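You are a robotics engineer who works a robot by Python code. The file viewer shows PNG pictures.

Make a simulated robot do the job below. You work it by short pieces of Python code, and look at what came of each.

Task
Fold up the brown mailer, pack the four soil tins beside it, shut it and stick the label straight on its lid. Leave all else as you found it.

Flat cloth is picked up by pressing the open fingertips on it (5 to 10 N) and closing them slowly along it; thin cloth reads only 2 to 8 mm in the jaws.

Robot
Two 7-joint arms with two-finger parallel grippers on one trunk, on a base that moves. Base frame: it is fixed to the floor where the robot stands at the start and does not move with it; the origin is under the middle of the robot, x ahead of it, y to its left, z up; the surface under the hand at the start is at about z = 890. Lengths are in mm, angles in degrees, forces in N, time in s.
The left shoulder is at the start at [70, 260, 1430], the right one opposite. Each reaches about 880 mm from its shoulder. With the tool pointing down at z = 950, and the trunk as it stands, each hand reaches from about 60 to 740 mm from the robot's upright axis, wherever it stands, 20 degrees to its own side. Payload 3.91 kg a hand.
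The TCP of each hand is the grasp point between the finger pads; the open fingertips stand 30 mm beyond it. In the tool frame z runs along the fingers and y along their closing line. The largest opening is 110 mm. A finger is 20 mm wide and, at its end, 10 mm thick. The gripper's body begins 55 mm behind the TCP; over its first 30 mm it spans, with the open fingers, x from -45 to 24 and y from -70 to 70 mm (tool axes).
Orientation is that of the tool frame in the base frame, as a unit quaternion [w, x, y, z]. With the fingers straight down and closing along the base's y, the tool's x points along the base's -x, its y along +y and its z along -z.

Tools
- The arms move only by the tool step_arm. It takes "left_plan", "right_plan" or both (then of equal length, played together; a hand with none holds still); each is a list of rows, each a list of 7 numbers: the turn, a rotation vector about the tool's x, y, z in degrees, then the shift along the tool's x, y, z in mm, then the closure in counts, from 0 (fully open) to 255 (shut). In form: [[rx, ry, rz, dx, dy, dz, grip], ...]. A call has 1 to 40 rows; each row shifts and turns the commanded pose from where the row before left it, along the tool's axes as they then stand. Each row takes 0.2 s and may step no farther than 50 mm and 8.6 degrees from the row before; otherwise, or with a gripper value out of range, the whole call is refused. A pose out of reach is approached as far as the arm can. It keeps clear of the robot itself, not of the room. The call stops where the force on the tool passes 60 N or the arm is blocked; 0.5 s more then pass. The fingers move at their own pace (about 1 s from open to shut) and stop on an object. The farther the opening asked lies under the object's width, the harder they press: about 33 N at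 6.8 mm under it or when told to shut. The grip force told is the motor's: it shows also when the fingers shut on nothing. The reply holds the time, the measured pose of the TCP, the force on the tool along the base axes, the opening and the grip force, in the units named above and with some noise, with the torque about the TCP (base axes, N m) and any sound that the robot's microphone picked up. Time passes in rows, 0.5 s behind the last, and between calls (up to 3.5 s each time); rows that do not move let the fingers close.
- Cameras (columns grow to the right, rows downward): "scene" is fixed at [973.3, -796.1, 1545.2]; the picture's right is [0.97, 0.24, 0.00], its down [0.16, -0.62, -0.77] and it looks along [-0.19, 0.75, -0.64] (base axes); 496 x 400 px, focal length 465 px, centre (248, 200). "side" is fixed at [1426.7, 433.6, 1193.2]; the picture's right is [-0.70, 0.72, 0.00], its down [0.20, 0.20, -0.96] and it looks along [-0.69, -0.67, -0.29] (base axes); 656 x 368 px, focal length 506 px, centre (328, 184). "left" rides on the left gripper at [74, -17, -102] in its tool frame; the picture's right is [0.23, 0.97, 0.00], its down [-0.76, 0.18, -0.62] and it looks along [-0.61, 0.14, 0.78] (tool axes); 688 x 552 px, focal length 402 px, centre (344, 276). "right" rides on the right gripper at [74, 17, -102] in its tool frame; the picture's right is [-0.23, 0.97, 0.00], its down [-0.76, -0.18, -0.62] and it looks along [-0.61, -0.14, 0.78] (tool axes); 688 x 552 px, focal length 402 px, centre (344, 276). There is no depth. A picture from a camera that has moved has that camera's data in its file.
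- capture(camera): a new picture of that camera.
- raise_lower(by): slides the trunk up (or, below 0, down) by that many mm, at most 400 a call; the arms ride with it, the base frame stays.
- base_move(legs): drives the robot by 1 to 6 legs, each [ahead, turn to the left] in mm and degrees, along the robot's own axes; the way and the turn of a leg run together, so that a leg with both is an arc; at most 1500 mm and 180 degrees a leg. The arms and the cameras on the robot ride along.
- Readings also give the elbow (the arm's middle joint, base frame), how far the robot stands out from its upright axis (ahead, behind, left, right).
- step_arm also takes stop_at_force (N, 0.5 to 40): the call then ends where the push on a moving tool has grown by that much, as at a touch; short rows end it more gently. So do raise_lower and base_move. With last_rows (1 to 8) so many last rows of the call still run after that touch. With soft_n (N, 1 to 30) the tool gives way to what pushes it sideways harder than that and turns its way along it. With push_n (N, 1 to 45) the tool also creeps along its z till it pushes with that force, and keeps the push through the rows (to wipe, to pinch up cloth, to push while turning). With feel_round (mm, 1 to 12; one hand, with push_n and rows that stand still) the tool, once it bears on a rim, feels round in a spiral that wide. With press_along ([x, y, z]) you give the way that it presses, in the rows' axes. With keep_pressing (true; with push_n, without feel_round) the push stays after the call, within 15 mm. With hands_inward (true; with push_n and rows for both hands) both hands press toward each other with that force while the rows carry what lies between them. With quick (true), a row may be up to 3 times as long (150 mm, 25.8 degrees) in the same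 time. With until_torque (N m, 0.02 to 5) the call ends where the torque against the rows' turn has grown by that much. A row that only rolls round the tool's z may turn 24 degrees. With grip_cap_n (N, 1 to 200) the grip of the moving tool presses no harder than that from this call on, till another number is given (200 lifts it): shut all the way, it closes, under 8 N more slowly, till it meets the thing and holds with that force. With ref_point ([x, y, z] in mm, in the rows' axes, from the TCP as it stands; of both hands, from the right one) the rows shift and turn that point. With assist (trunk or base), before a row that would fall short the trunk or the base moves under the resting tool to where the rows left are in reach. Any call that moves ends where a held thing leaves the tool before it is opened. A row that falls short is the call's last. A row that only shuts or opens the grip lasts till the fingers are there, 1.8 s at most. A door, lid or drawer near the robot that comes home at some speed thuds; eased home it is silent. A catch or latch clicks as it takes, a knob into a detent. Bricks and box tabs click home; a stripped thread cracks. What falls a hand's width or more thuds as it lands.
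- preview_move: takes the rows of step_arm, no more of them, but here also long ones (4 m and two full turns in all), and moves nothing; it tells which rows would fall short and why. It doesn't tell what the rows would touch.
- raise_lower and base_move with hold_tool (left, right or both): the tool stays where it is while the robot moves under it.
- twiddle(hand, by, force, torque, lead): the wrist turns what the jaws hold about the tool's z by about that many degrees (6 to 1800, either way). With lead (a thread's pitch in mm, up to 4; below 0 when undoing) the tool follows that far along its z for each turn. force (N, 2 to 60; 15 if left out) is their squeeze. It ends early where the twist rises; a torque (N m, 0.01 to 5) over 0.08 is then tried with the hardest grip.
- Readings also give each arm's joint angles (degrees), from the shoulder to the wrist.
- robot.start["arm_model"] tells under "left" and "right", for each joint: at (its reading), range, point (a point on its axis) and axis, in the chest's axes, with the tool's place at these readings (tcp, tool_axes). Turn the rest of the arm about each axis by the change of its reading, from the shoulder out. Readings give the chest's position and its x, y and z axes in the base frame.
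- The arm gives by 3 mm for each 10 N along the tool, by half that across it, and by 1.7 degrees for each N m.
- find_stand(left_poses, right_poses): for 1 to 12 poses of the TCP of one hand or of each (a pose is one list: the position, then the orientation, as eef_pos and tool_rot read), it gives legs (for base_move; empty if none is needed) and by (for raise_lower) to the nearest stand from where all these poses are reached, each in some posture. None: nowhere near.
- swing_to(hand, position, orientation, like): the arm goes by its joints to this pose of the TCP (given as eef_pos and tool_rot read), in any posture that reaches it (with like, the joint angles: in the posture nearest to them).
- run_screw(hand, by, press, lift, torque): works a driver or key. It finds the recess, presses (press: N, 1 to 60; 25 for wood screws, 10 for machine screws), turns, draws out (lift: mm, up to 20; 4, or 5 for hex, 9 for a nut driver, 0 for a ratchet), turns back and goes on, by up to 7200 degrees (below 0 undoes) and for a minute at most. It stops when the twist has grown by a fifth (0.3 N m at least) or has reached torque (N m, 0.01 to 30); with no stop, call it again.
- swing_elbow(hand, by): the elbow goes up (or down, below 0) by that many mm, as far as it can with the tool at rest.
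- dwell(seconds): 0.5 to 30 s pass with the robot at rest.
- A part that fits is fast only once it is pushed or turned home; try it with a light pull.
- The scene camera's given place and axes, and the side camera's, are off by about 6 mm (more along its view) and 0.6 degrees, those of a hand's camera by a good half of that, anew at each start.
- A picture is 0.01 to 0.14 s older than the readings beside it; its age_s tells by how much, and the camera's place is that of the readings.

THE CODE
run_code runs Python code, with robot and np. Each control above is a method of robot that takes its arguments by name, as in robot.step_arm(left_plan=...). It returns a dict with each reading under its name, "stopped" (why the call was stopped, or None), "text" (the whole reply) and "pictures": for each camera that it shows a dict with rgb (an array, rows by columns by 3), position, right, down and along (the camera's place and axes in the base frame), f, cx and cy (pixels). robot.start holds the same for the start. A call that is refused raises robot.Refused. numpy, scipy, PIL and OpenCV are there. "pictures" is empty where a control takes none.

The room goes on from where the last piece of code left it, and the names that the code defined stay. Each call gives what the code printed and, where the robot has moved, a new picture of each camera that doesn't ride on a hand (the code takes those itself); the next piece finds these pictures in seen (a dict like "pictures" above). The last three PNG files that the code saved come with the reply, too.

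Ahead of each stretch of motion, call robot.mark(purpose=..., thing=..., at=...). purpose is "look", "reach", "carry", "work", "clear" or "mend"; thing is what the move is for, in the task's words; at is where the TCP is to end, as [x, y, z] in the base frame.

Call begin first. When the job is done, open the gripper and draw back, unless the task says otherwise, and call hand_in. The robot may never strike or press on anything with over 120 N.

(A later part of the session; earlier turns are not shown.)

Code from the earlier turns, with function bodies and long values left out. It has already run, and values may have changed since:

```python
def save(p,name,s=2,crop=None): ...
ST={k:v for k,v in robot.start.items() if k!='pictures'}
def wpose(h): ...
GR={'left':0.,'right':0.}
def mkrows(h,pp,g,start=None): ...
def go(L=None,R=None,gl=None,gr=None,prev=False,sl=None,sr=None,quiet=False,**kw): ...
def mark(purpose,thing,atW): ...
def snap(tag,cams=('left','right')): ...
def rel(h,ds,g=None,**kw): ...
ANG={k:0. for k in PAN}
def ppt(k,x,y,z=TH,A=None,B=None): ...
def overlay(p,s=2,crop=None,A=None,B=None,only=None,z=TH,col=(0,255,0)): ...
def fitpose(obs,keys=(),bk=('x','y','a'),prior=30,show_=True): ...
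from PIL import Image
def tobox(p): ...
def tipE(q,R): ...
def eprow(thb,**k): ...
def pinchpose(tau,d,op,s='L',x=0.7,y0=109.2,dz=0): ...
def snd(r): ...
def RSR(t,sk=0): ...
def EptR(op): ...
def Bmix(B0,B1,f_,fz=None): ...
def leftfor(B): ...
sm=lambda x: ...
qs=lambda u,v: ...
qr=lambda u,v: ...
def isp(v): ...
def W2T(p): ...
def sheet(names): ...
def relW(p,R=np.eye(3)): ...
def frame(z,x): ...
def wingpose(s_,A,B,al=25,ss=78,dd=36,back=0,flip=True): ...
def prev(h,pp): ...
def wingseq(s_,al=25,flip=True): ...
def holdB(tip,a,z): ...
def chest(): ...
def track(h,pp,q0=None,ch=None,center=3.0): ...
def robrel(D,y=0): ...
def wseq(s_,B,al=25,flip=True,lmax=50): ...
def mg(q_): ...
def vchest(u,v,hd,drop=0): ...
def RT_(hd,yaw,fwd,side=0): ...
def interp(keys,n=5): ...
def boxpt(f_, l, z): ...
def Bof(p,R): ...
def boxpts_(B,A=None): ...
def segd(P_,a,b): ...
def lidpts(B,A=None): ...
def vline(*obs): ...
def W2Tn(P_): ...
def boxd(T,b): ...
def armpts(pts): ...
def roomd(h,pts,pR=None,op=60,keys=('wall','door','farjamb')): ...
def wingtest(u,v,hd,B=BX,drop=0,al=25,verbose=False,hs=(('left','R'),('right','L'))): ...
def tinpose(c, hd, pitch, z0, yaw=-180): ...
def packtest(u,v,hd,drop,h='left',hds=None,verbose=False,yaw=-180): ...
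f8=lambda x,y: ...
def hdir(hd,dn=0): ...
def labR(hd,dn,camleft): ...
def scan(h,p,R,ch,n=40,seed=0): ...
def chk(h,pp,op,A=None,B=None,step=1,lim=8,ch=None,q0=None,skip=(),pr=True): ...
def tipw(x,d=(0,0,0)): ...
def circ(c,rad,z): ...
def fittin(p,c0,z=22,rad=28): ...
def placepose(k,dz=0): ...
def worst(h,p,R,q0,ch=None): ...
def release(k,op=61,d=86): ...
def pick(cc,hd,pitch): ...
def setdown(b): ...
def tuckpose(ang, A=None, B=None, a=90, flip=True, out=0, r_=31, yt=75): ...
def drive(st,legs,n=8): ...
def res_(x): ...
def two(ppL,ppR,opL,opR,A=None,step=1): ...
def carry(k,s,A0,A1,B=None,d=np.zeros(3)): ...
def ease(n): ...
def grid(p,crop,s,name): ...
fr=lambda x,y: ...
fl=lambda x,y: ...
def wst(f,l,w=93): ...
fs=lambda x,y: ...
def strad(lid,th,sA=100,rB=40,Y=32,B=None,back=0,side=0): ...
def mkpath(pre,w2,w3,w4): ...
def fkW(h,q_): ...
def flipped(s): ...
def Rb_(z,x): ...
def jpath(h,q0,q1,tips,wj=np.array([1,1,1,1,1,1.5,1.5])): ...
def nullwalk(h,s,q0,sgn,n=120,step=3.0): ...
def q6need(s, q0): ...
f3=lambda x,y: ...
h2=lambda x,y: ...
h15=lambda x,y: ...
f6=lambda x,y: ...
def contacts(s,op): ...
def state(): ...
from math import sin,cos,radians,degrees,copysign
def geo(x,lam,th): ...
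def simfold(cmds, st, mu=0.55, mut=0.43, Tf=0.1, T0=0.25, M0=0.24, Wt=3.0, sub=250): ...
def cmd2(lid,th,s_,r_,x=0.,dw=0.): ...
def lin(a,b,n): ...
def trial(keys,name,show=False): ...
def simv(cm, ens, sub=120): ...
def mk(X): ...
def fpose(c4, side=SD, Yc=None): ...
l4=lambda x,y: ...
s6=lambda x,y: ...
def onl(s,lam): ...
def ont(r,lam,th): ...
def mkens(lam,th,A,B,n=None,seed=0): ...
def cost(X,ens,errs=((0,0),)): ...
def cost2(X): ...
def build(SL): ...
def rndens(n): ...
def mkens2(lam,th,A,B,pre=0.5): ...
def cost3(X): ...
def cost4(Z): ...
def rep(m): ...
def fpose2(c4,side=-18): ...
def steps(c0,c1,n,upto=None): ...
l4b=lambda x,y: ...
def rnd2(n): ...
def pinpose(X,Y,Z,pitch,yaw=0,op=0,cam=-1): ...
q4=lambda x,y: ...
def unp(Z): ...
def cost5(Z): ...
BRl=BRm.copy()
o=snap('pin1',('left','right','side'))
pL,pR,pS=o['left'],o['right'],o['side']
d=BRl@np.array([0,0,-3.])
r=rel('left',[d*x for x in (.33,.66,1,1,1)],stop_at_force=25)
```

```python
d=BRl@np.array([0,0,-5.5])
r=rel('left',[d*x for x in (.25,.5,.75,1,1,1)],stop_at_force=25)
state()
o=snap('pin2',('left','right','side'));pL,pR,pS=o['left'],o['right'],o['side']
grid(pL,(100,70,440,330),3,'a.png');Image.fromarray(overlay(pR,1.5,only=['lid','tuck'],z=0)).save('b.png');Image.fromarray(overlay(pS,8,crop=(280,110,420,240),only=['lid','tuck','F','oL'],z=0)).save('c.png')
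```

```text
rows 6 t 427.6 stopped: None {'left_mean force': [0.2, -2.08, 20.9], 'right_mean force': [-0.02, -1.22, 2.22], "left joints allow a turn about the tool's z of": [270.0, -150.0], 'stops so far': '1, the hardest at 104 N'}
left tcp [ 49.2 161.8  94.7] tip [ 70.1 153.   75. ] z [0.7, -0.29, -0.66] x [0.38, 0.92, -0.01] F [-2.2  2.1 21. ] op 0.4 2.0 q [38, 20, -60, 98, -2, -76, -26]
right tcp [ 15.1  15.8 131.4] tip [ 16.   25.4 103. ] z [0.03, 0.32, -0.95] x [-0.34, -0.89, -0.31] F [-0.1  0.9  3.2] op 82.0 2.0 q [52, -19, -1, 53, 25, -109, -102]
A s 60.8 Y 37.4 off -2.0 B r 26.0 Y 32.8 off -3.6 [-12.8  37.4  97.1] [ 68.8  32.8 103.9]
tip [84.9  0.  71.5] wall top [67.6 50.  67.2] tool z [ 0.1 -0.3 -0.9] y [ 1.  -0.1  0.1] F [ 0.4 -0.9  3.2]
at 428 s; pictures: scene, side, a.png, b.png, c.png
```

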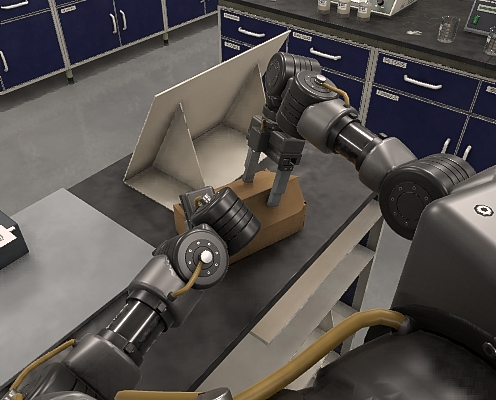

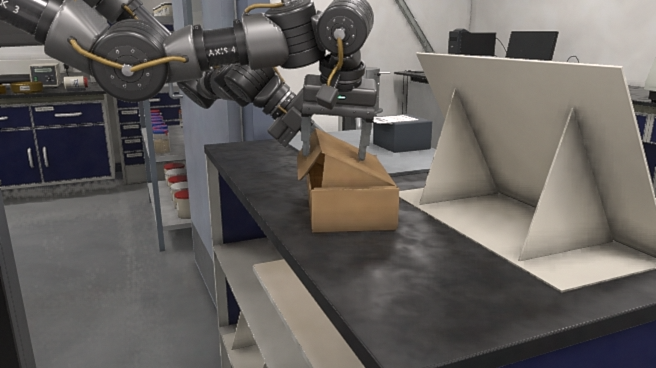

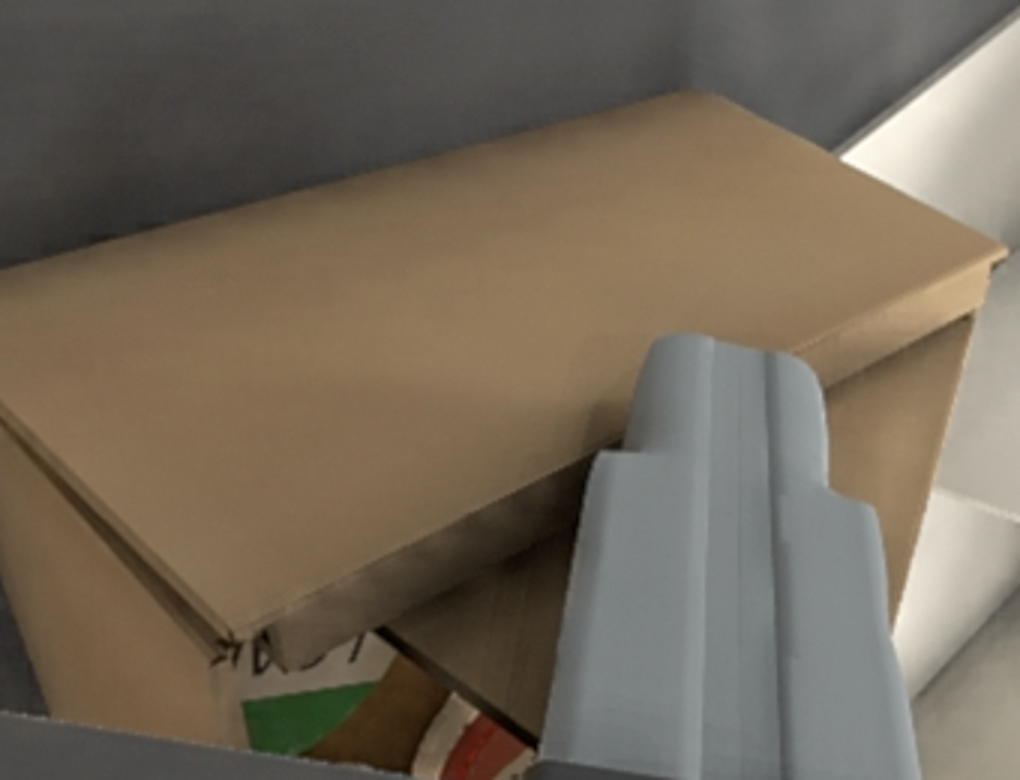

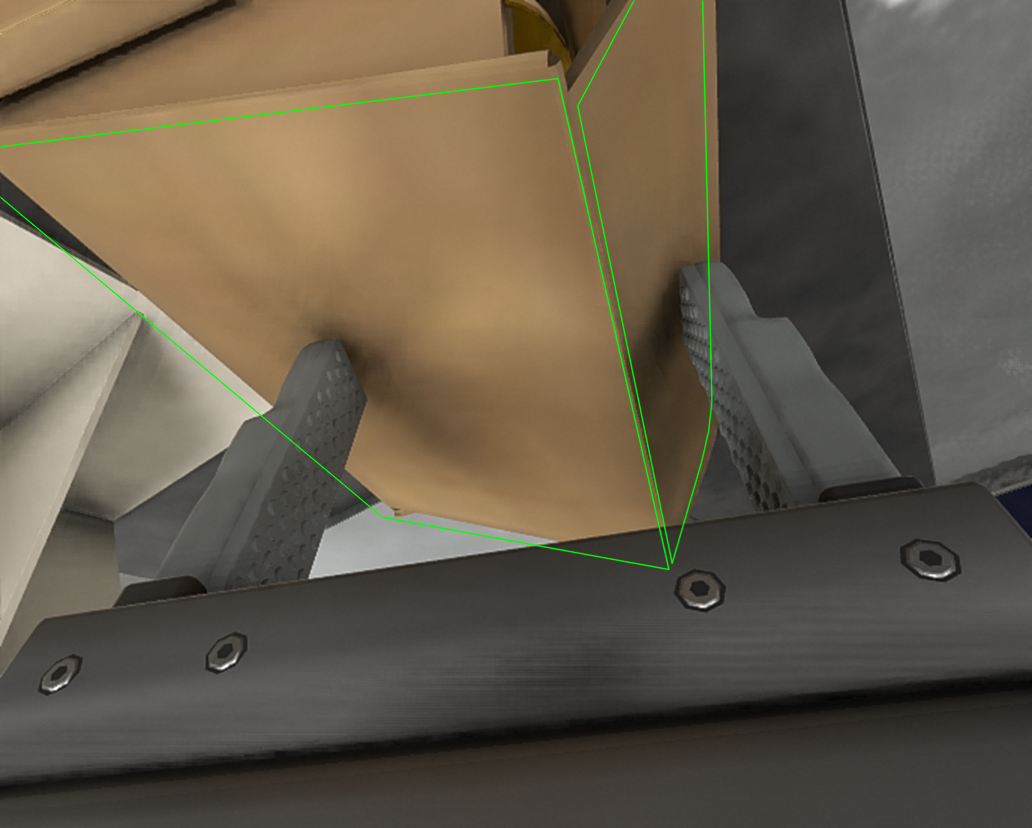

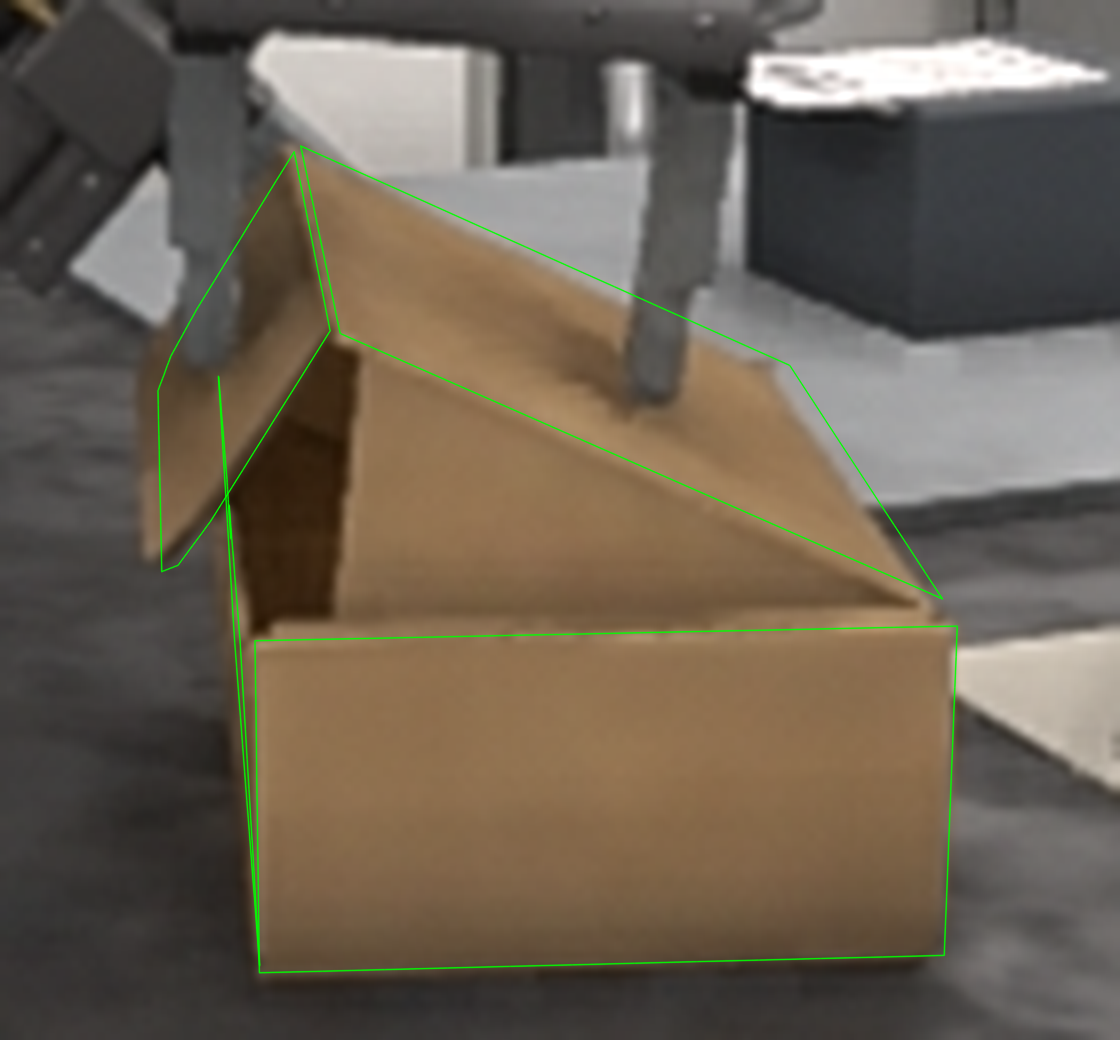

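```python
sR=wpose('right');A_,B_=contacts(sR,ST['right_gripper_width']);a_,b_=tobox(A_),tobox(B_)
kY=(b_[1]-a_[1])/(b_[0]-a_[0]);aY0=a_.copy();cur=np.array([a_[0],a_[2],b_[0],b_[2]])
def K4(ax,az,tl,w): return np.array([ax,az,ax+w*cos(radians(tl)),az+w*sin(radians(tl))])
K1=K4(-20,98,7.2,82);K2=K4(-22.5,99.3,10,63)
seq=[cur+(K1-cur)*(i+1)/3 for i in range(3)];gs=[GR['right']]*3
a2,g2=steps(K1,K2,5,3);seq+=a2;gs+=g2;pp=[fpose2(c)[0] for c in seq]
print(np.array(mkrows('right',pp,gs)));two([wpose('left')],pp,0,75,step=2)
r=robot.preview_move(right_plan=mkrows('right',pp,gs));print(r['text'])
if 'every row' in r['text']:
    mark('work','brown mailer',pp[-1][0])
    r=go(None,pp,gr=gs,stop_at_force=25);print(snd(r))
    o=snap('sq2',('left','right','side'));pL,pR,pS=o['left'],o['right'],o['side'];state()
    grid(pL,(100,70,440,330),3,'a.png');save(pR,'b.png',1.5);grid(pS,(280,110,420,240),8,'c.png')
```

```text
[[-0.8  0.2  0.3 -0.4 -2.8 -1.  66.6]
 [-0.8  0.   0.3 -0.3 -2.8 -1.1 66.6]
 [-0.8  0.   0.3 -0.4 -2.8 -1.1 66.6]
 [-0.2 -0.   0.1 -0.1 -1.  -0.2 73.5]
 [-0.3 -0.   0.1 -0.1 -1.6 -0.4 73.5]
 [-0.2  0.   0.1 -0.1 -1.1 -0.2 82.3]
 [-0.3 -0.   0.1 -0.1 -1.6 -0.4 82.3]
 [-0.2  0.   0.1 -0.1 -1.1 -0.3 91.1]
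 [-0.3  0.   0.1 -0.1 -1.6 -0.4 91.1]]
hands [93, 93, 94, 94, 94]
every row is in reach
rows 9 t 429.8 stopped: None {"right joints allow a turn about the tool's z of": [290.0, -130.0], 'stops so far': '1, the hardest at 104 N'}
left tcp [ 49.3 162.1  94.6] tip [ 70.3 153.3  75. ] z [0.7, -0.29, -0.65] x [0.38, 0.92, -0.01] F [ 0.2  0.5 19.5] op 0.4 1.3 q [38, 20, -60, 97, -2, -76, -26]
right tcp [ 28.3  11.8 136.3] tip [ 27.5  22.  108.1] z [-0.03, 0.34, -0.94] x [-0.36, -0.88, -0.31] F [-4.5  4.8  6.7] op 72.5 4.6 q [59, -19, 5, 39, 23, -105, -100]
[]
None
A s 56.0 Y 37.2 off -7.9 B r 11.1 Y 33.1 off 7.0 [-19.6  37.2 100.4] [ 52.   33.1 110.9]
tip [84.9  0.  71.5] wall top [67.6 50.  67.2] tool z [ 0.1 -0.3 -0.9] y [ 1.  -0.1  0.1] F [ 5.7 -3.3  6.7]
at 430 s; pictures: scene, side, a.png, b.png, c.png
```

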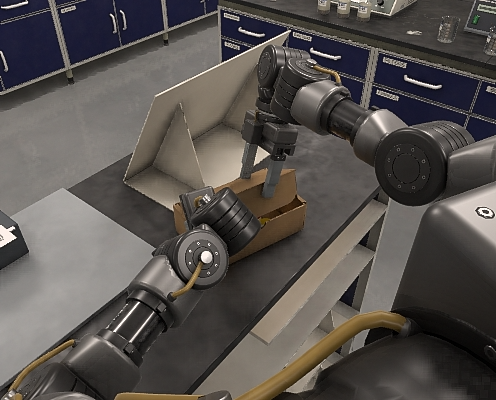

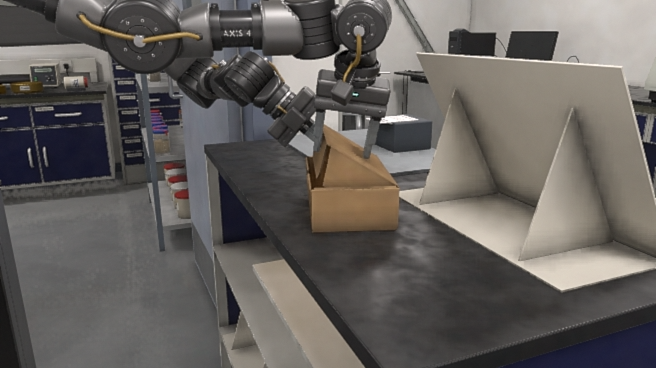

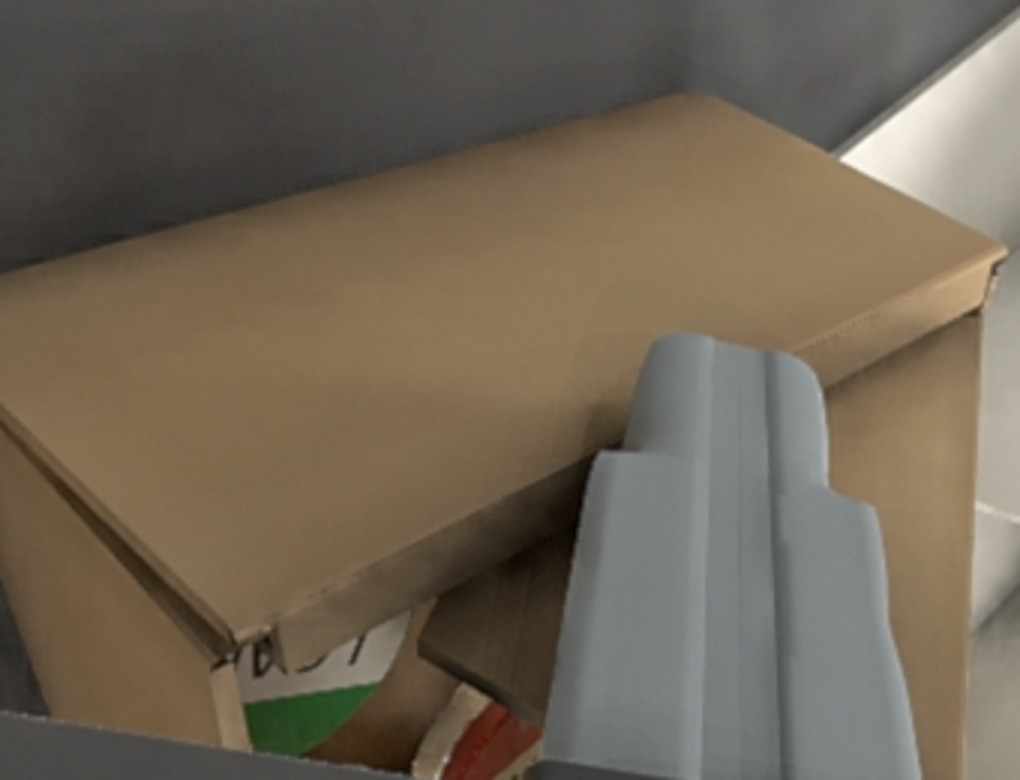

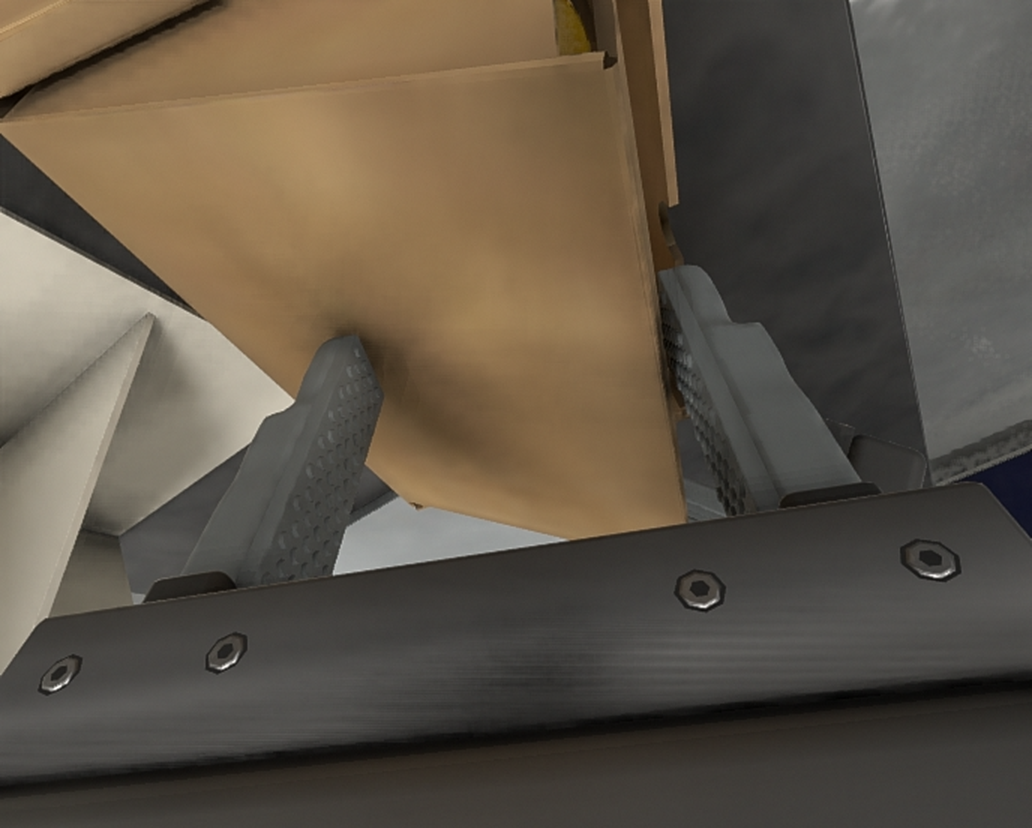

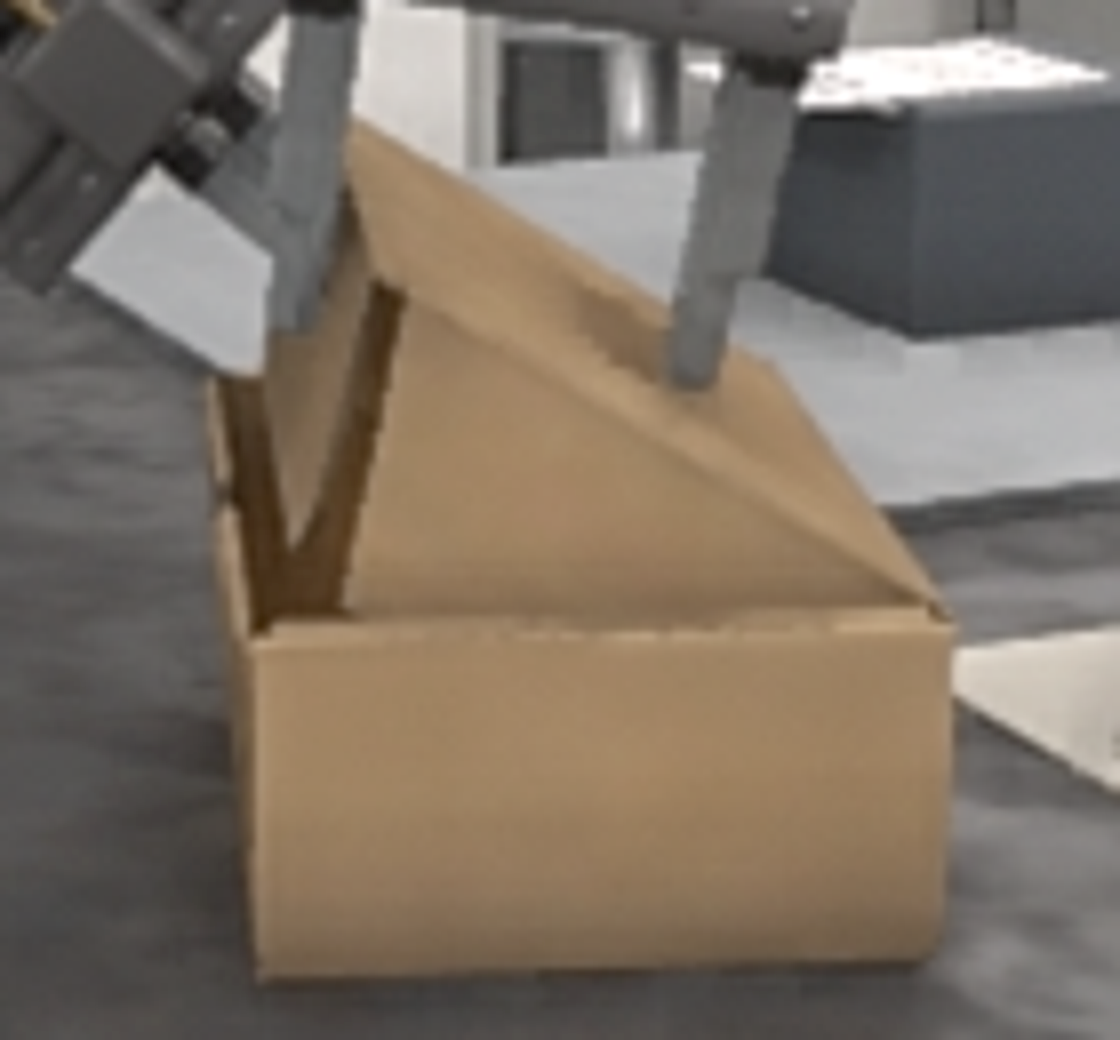

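```python
s8=lambda x,y:np.array([280+x/8,110+y/8])
obs=[(pS,'lid',(-264,96.5,0),s8(375,278)),(pS,'tuck',(-326,74,0),s8(285,548)),(pS,'lid',(-264,-96.5,0),s8(350,118)),(pR,'lid',(-264,96.5,1.35),h15(610,60)),(pS,'oL',(67.5,175.5,0),s8(257,642)),(pS,'oL',(-67.5,175.5,0),s8(955,628))]
ANG['tuck']=108;ANG['lid']=59
fitpose(obs,keys=('lid','tuck'),bk=());state()
sR=wpose('right');A_,B_=contacts(sR,ST['right_gripper_width']);a_,b_=tobox(A_),tobox(B_)
H=np.array([-66,69.85])
def rotH(p,d): d=radians(d);v=p-H;return H+np.array([v[0]*cos(d)+v[1]*sin(d),-v[0]*sin(d)+v[1]*cos(d)])
lamc=90-ANG['lid']
for d in (0,6,9,12,15,18): print(d,round(lamc-d,1),rotH(a_[[0,2]],d),rotH(b_[[0,2]],d),rotH(tobox(ppt('tuck',-326,0,0))[[0,2]]+[0,1.6],d),rotH(tobox(ppt('tuck',-326,0,2.7))[[0,2]]+[0,1.6],d))
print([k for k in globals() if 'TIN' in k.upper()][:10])
Image.fromarray(overlay(pS,8,crop=(280,110,420,240),only=['lid','tuck','F','oL'],z=0)).save('c.png')
```

```text
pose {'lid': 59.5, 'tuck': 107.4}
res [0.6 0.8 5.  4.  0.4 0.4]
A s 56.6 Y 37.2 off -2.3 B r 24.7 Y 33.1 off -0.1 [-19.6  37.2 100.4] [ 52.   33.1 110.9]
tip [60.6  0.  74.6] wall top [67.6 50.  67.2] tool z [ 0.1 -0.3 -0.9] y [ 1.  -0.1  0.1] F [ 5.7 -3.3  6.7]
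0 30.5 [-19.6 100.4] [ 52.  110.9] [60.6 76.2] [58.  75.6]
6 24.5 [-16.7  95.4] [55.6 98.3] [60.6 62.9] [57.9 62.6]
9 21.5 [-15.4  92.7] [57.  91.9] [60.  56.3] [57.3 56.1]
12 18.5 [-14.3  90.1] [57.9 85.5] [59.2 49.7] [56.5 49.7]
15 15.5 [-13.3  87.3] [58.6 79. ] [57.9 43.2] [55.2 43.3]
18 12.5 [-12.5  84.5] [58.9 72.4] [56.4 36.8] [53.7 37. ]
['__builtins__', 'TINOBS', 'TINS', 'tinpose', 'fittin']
at 430 s; pictures: c.png
```

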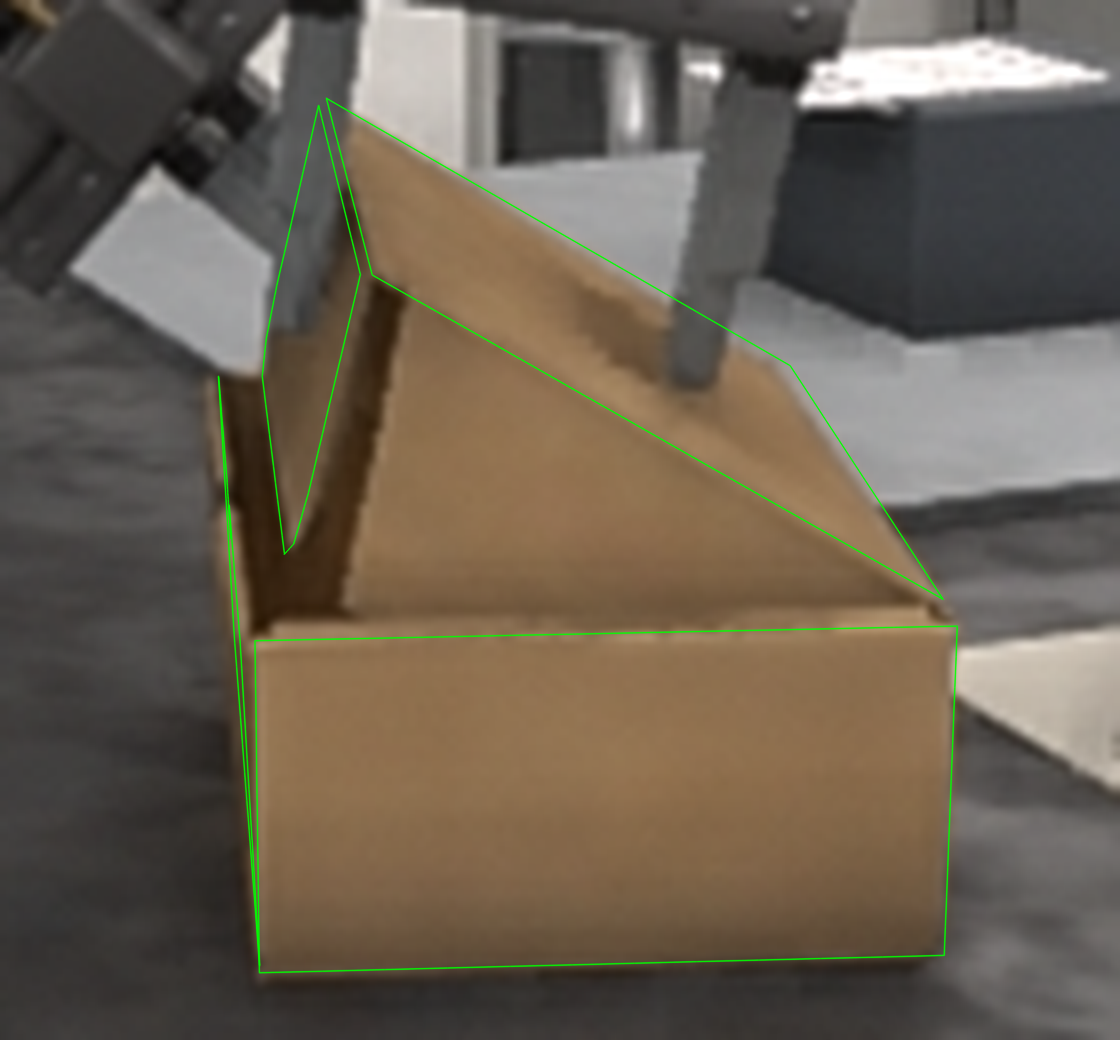

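```python
kY=(b_[1]-a_[1])/(b_[0]-a_[0]);aY0=a_.copy()
seq=[np.r_[rotH(a_[[0,2]],d),rotH(b_[[0,2]],d)] for d in (1.2,3,5,7,9,10.5)];pp=[fpose2(c)[0] for c in seq]
print(np.array(mkrows('right',pp,GR['right'])));two([wpose('left')],pp,0,72,step=2)
print([t[0].round() for t in track('right',pp)][-1])
r=robot.preview_move(right_plan=mkrows('right',pp,GR['right']));print(r['text'])
if 'every row' in r['text']:
    mark('work','brown mailer',pp[-1][0])
    r=go(None,pp,stop_at_force=15);print(snd(r))
    o=snap('dn1',('left','right','side'));pL,pR,pS=o['left'],o['right'],o['side'];state()
    grid(pL,(100,70,440,330),3,'a.png');save(pR,'b.png',1.5);grid(pS,(280,110,420,240),8,'c.png')
```

```text
[[ 1.1  0.3 -0.4  0.4  1.1  1.8 91.1]
 [ 1.7 -0.  -0.6  0.8  1.7  2.6 91.1]
 [ 1.9  0.  -0.6  0.9  1.8  2.9 91.1]
 [ 1.9 -0.  -0.6  0.9  1.8  2.9 91.1]
 [ 1.9  0.  -0.6  0.9  1.8  2.9 91.1]
 [ 1.4  0.  -0.5  0.7  1.4  2.2 91.1]]
hands [94, 94, 95]
[  46.  -19.    2.   61.   11. -104.  -93.]
every row is in reach
rows 6 t 432.7 stopped: None {"right joints allow a turn about the tool's z of": [20.0, -170.0], 'stops so far': '1, the hardest at 104 N'}
left tcp [ 49.3 161.7  95.1] tip [ 70.2 152.9  75.5] z [0.7, -0.29, -0.65] x [0.38, 0.92, -0.01] F [-0.2  1.1 20.7] op 0.4 2.0 q [38, 20, -60, 97, -1, -76, -26]
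right tcp [ 20.7  14.  121.4] tip [24.6 22.4 92.8] z [0.13, 0.28, -0.95] x [-0.3, -0.9, -0.31] F [-4.   2.8  3.5] op 71.9 3.1 q [58, -14, 19, 37, -70, -96, -23]
[]
None
A s 54.1 Y 37.6 off 6.5 B r 46.3 Y 33.8 off 2.5 [-17.2  37.6  91.5] [54.5 33.8 89.3]
tip [60.6  0.  74.6] wall top [67.6 50.  67.2] tool z [-0.1 -0.3 -0.9] y [ 1.  -0.1 -0. ] F [ 4.6 -1.6  3.5]
at 433 s; pictures: scene, side, a.png, b.png, c.png
```

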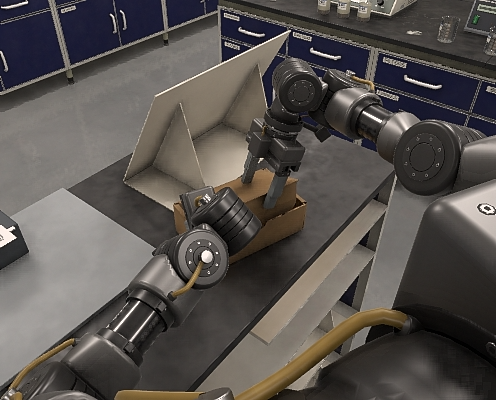

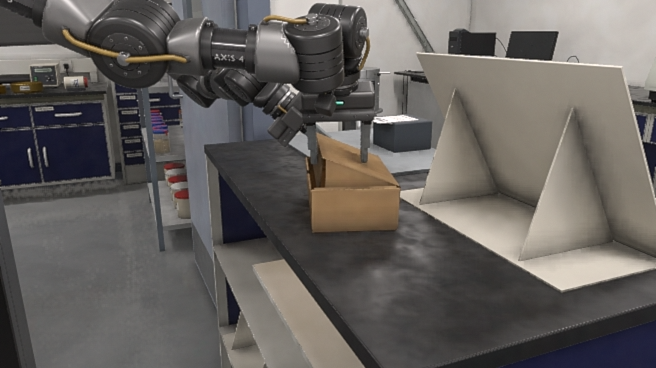

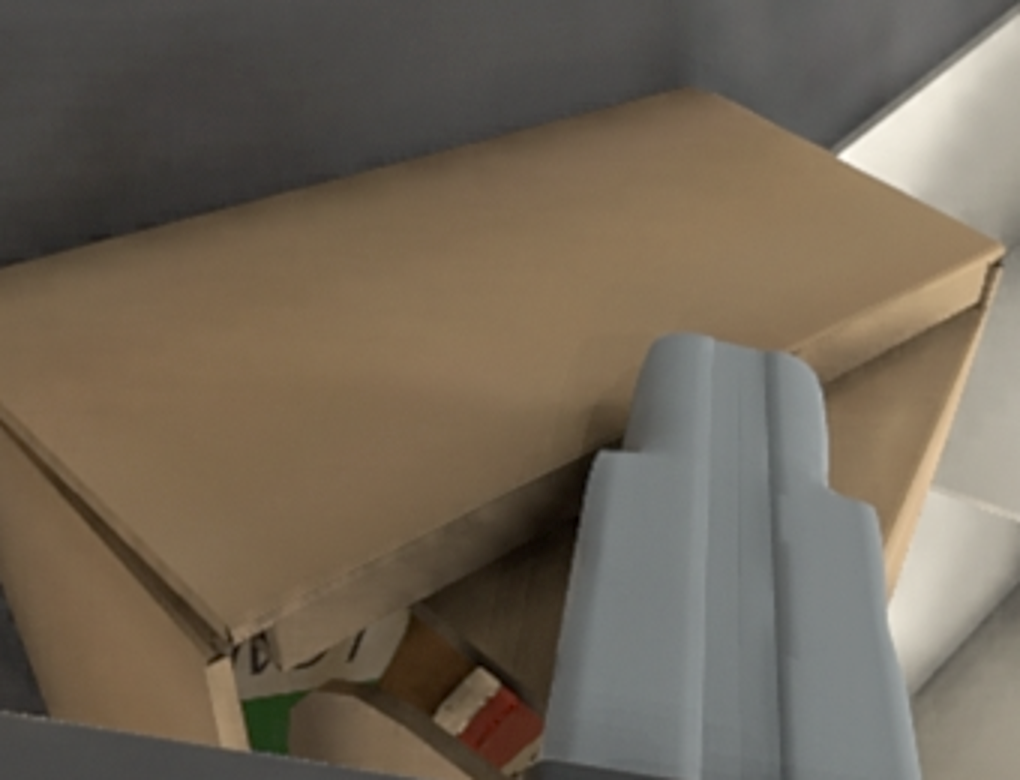

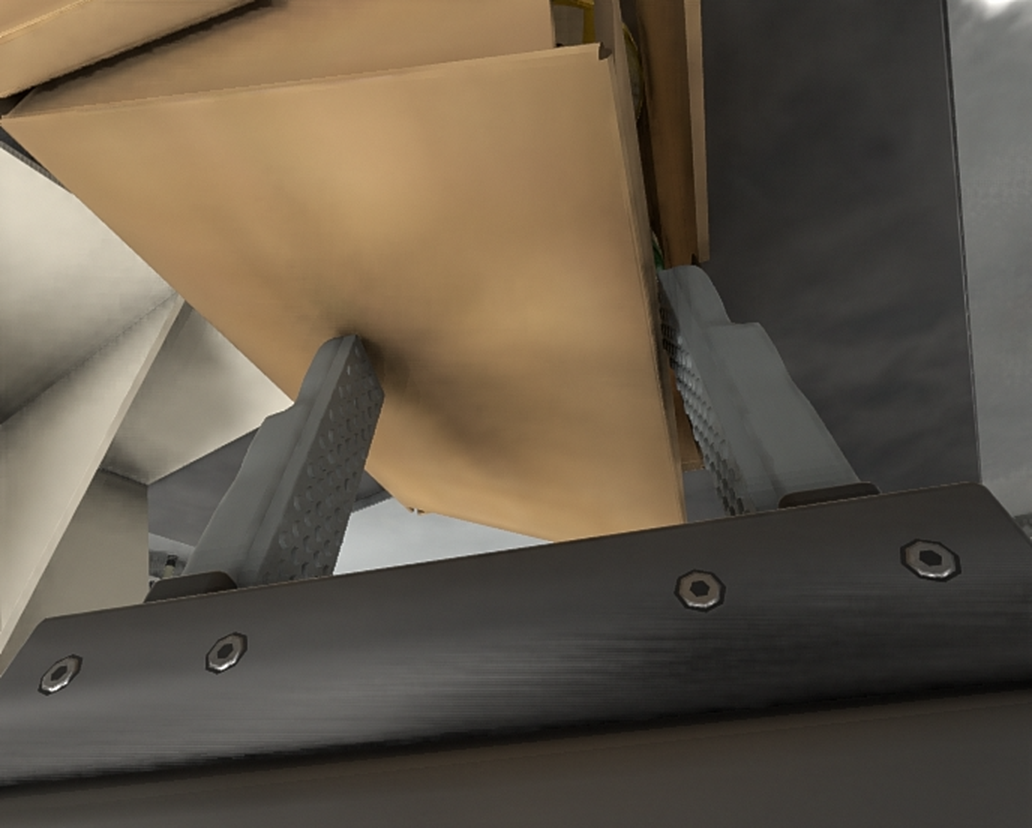

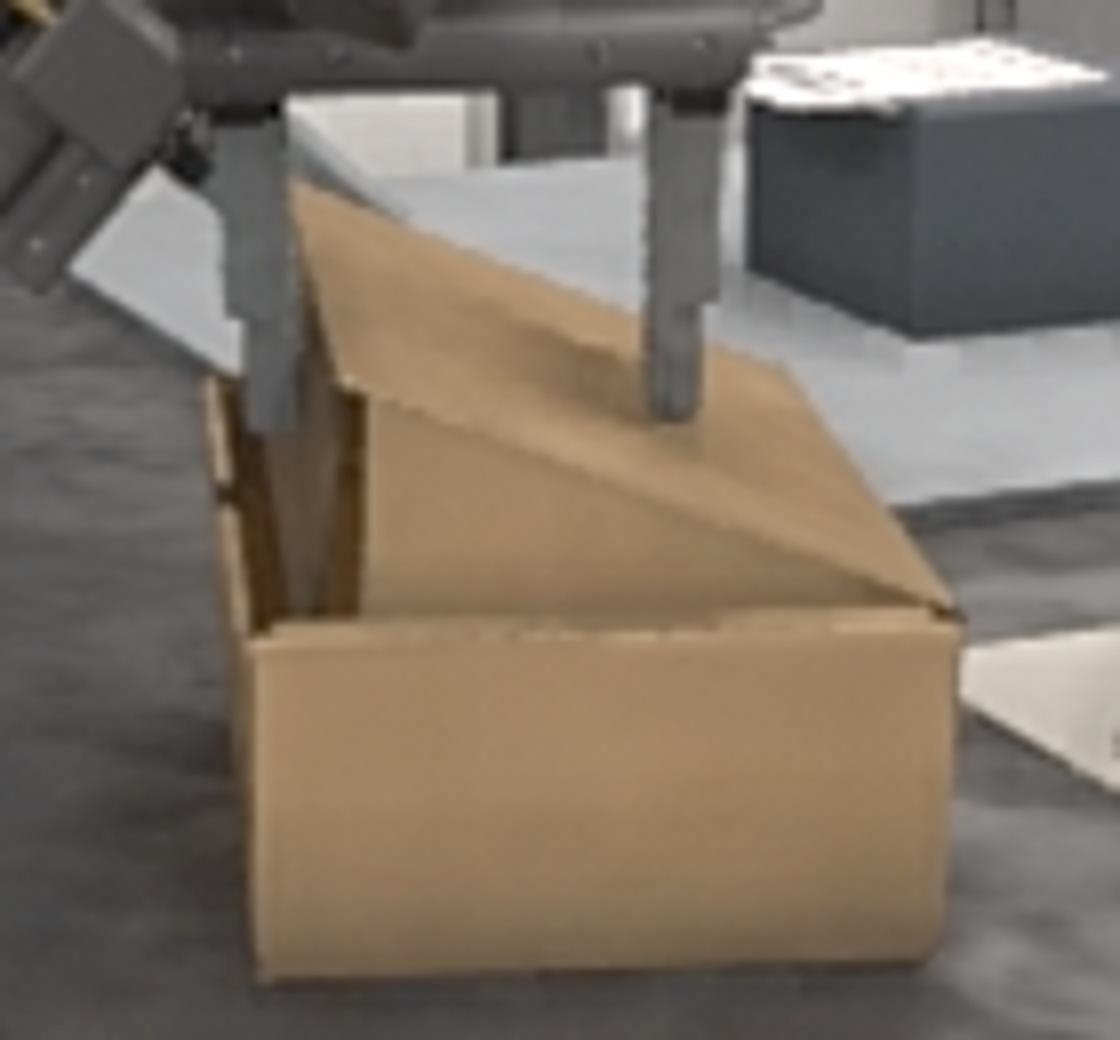

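```python
sR=wpose('right');A_,B_=contacts(sR,ST['right_gripper_width']);a_,b_=tobox(A_),tobox(B_);kY=(b_[1]-a_[1])/(b_[0]-a_[0]);aY0=a_.copy()
wpts=[(-13,91.5,0),(-7,91,2),(-1,89.5,4),(5,87.5,5),(11,85,6),(16,82.5,6),(20,80,6),(23,77.5,6),(25,75.5,6)]
seq=[K4(x,z,t,71.9) for x,z,t in wpts];pp=[fpose2(c)[0] for c in seq]
print(np.array(mkrows('right',pp,GR['right'])));two([wpose('left')],pp,0,72,step=2)
print([t[0].round() for t in track('right',pp)])
r=robot.preview_move(right_plan=mkrows('right',pp,GR['right']));print(r['text'])
if 'every row' in r['text']:
    mark('work','brown mailer',pp[-1][0])
    r=go(None,pp,stop_at_force=14);print(snd(r))
    o=snap('dn2',('left','right','side'));pL,pR,pS=o['left'],o['right'],o['side'];state()
    save(pL,'a.png',1.5);save(pR,'b.png',1.5);grid(pS,(280,110,420,240),8,'c.png')
```

```text
[[-1.7 -0.2  0.6 -0.3  3.3 -1.2 91.1]
 [-1.9  0.   0.6 -0.2  4.9 -0.7 91.1]
 [-1.9 -0.   0.6  0.1  4.8  0.4 91.1]
 [-0.9 -0.   0.3  0.6  5.3  1.7 91.1]
 [-0.9  0.   0.3  0.7  5.2  2.3 91.1]
 [ 0.   0.   0.   0.9  4.7  2.9 91.1]
 [-0.  -0.  -0.   0.9  3.7  2.8 91.1]
 [ 0.  -0.   0.   0.9  2.7  2.7 91.1]
 [-0.   0.  -0.   0.7  1.8  2.1 91.1]]
hands [96, 94, 92, 88, 86]
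[array([ 62., -11.,  14.,  29., -75., -89., -16.]), array([ 65.,  -9.,   9.,  22., -77., -84., -12.]), array([ 67.,  -9.,   6.,  18., -77., -81., -11.]), array([ 67.,  -9.,   5.,  16., -79., -80.,  -9.]), array([ 68.,  -8.,   4.,  15., -80., -79.,  -7.]), array([ 68.,  -8.,   1.,  15., -84., -76.,  -4.]), array([ 62., -12.,  20.,  23., -84., -95.,  -7.]), array([  60.,  -14.,   27.,   27.,  -84., -103.,   -9.]), array([  59.,  -15.,   30.,   29.,  -84., -106.,  -10.])]
every row is in reach
rows 9 t 437.2 stopped: None {"right joints allow a turn about the tool's z of": [140.0, -250.0], 'stops so far': '1, the hardest at 104 N'}
left tcp [ 49.3 161.3  95. ] tip [ 70.1 152.5  75.3] z [0.7, -0.29, -0.66] x [0.38, 0.92, -0.01] F [-0.2  0.4 20.6] op 0.4 1.6 q [38, 20, -60, 97, -1, -75, -26]
right tcp [-11.5  25.  110.5] tip [-10.8  34.7  82.1] z [0.02, 0.32, -0.95] x [-0.34, -0.89, -0.31] F [ 3.  -2.4 10.6] op 71.5 1.5 q [82, 2, -98, 44, -71, 18, 41]
[]
None
A s 79.1 Y 35.6 off 38.9 B r 61.3 Y 31.5 off -32.4 [20.8 35.6 76.5] [91.9 31.5 82.8]
tip [60.6  0.  74.6] wall top [67.6 50.  67.2] tool z [ 0.1 -0.3 -0.9] y [ 1.  -0.1  0.1] F [-3.5  1.5 10.6]
at 437 s; pictures: scene, side, a.png, b.png, c.png
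```

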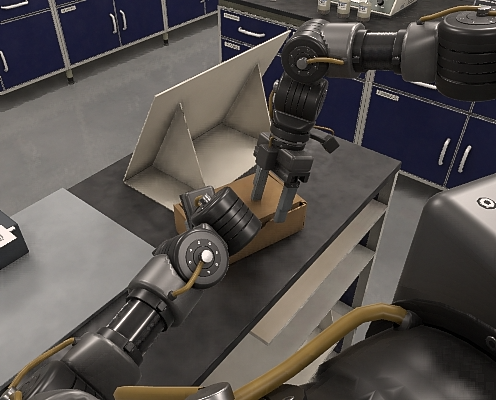

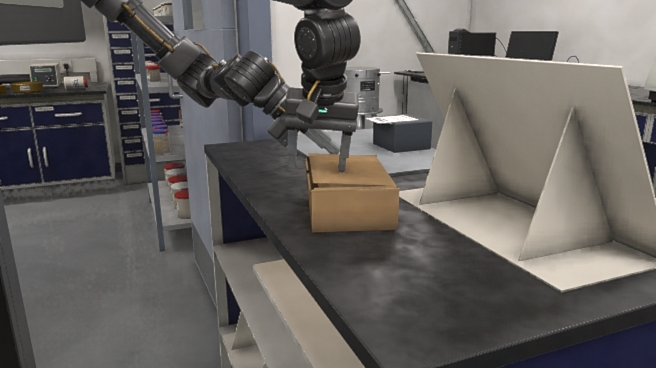

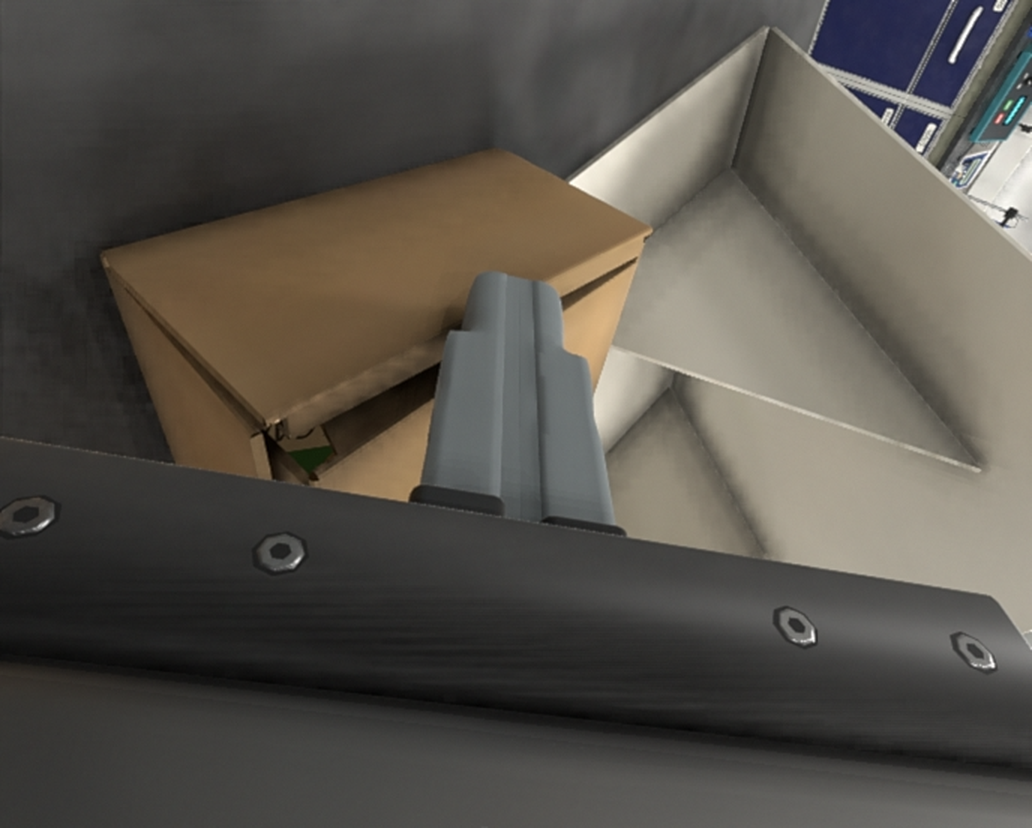

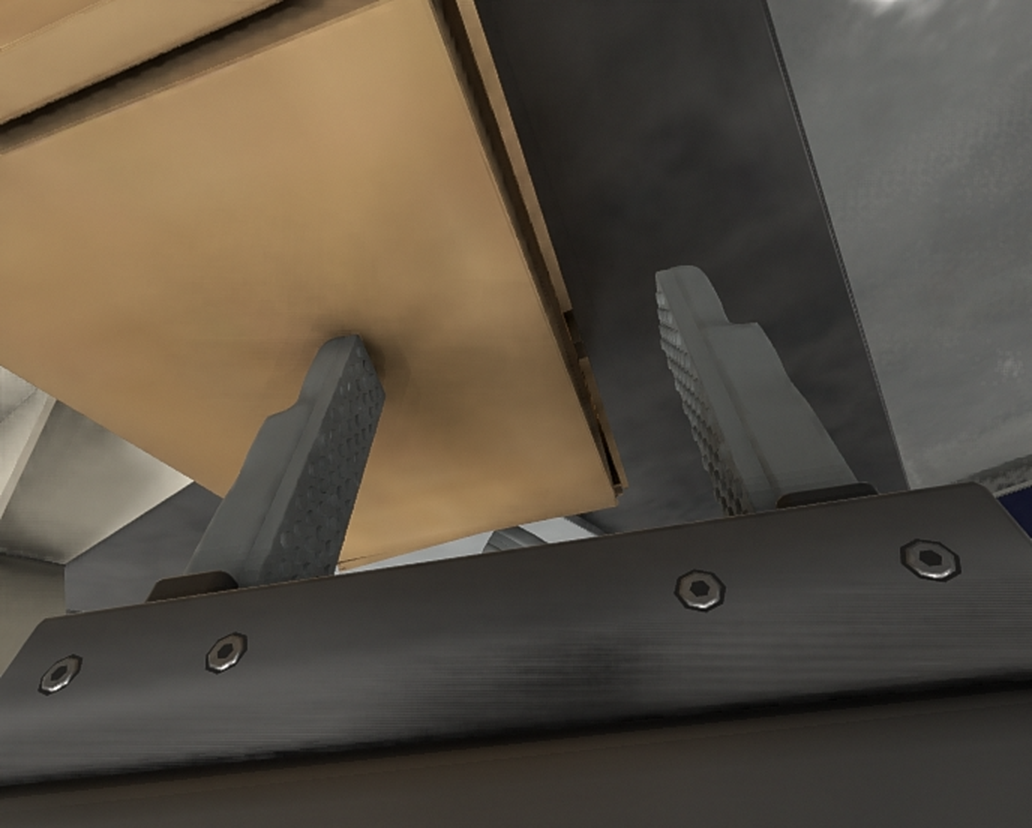

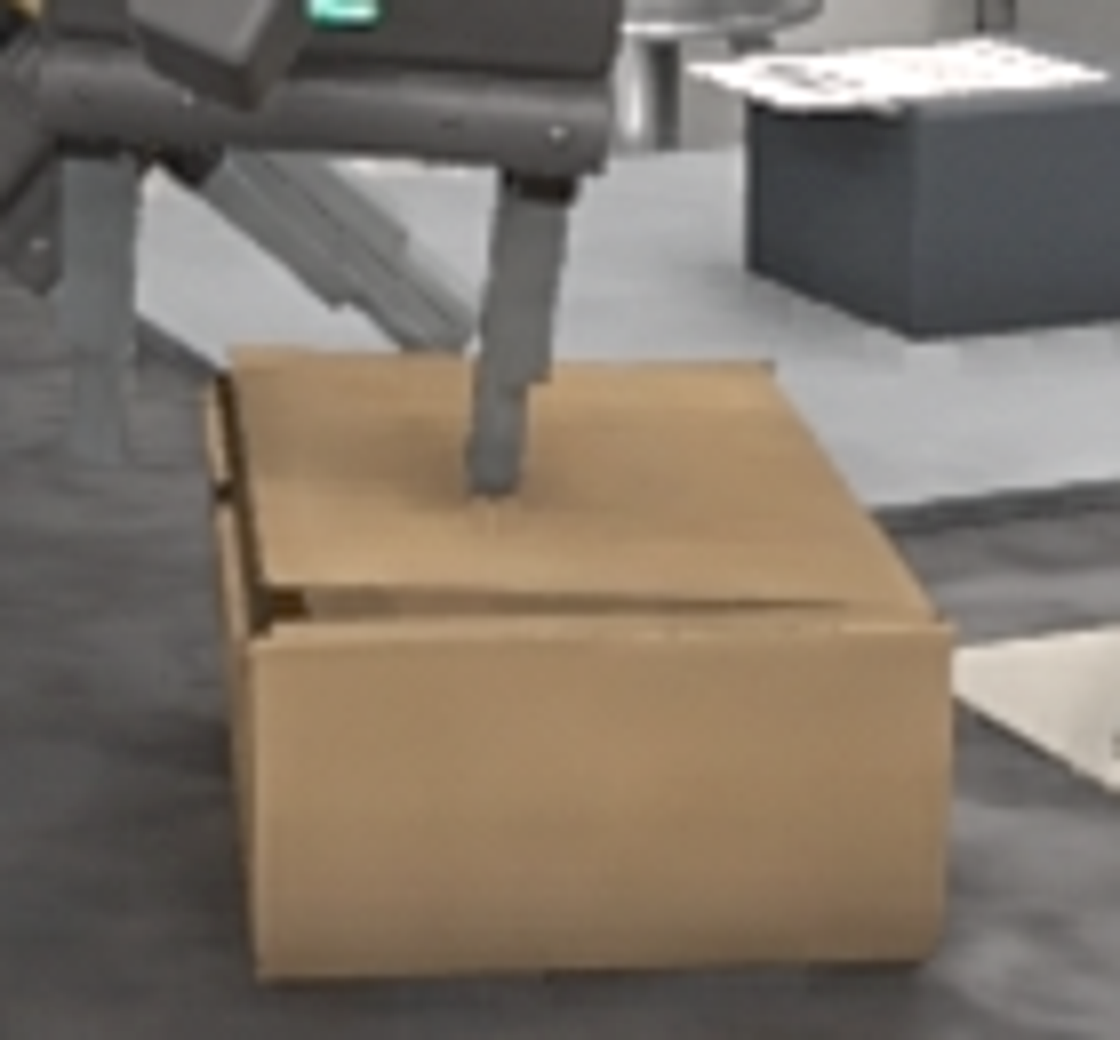

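```python
sR=wpose('right')
mark('work','brown mailer',sR[0]+[0,0,-10])
r=rel('right',[[0,0,-1.5*i] for i in range(1,9)]+[[0,0,-12]]*2,stop_at_force=14);print(snd(r))
A_,B_=contacts(wpose('right'),ST['right_gripper_width']);print(tobox(A_))
o=snap('dn3',('left','right','side'));pL,pR,pS=o['left'],o['right'],o['side']
save(pL,'a.png',1.5);save(pR,'b.png',1.5);grid(pS,(280,110,420,240),8,'c.png')
```

```text
rows 10 t 439.3 stopped: stopped in row 8 (right hand): the force on the tool changed by as much as was asked; the commanded pose now lies on the row's line, as far along as the tool got {"right joints allow a turn about the tool's z of": [140.0, -250.0], 'stops so far': '1, the hardest at 104 N', 'stopped in row 8 (right hand)': "the force on the tool changed by as much as was asked; the commanded pose now lies on the row's line, as far along as the tool got"}
left tcp [ 51.1 160.1  95. ] tip [ 72.1 151.2  75.5] z [0.7, -0.3, -0.65] x [0.38, 0.92, -0.02] F [-2.9  0.8  5.6] op 0.4 1.5 q [39, 20, -61, 98, 0, -75, -26]
right tcp [ -9.7  24.5 110. ] tip [-8.2 34.1 81.6] z [0.05, 0.32, -0.95] x [-0.33, -0.89, -0.32] F [ 2.1 -1.4  4.3] op 71.4 0.6 q [82, 3, -96, 47, -70, 15, 42]
[]
None
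[18.2 35.5 76.8]
at 439 s; pictures: scene, side, a.png, b.png, c.png
```

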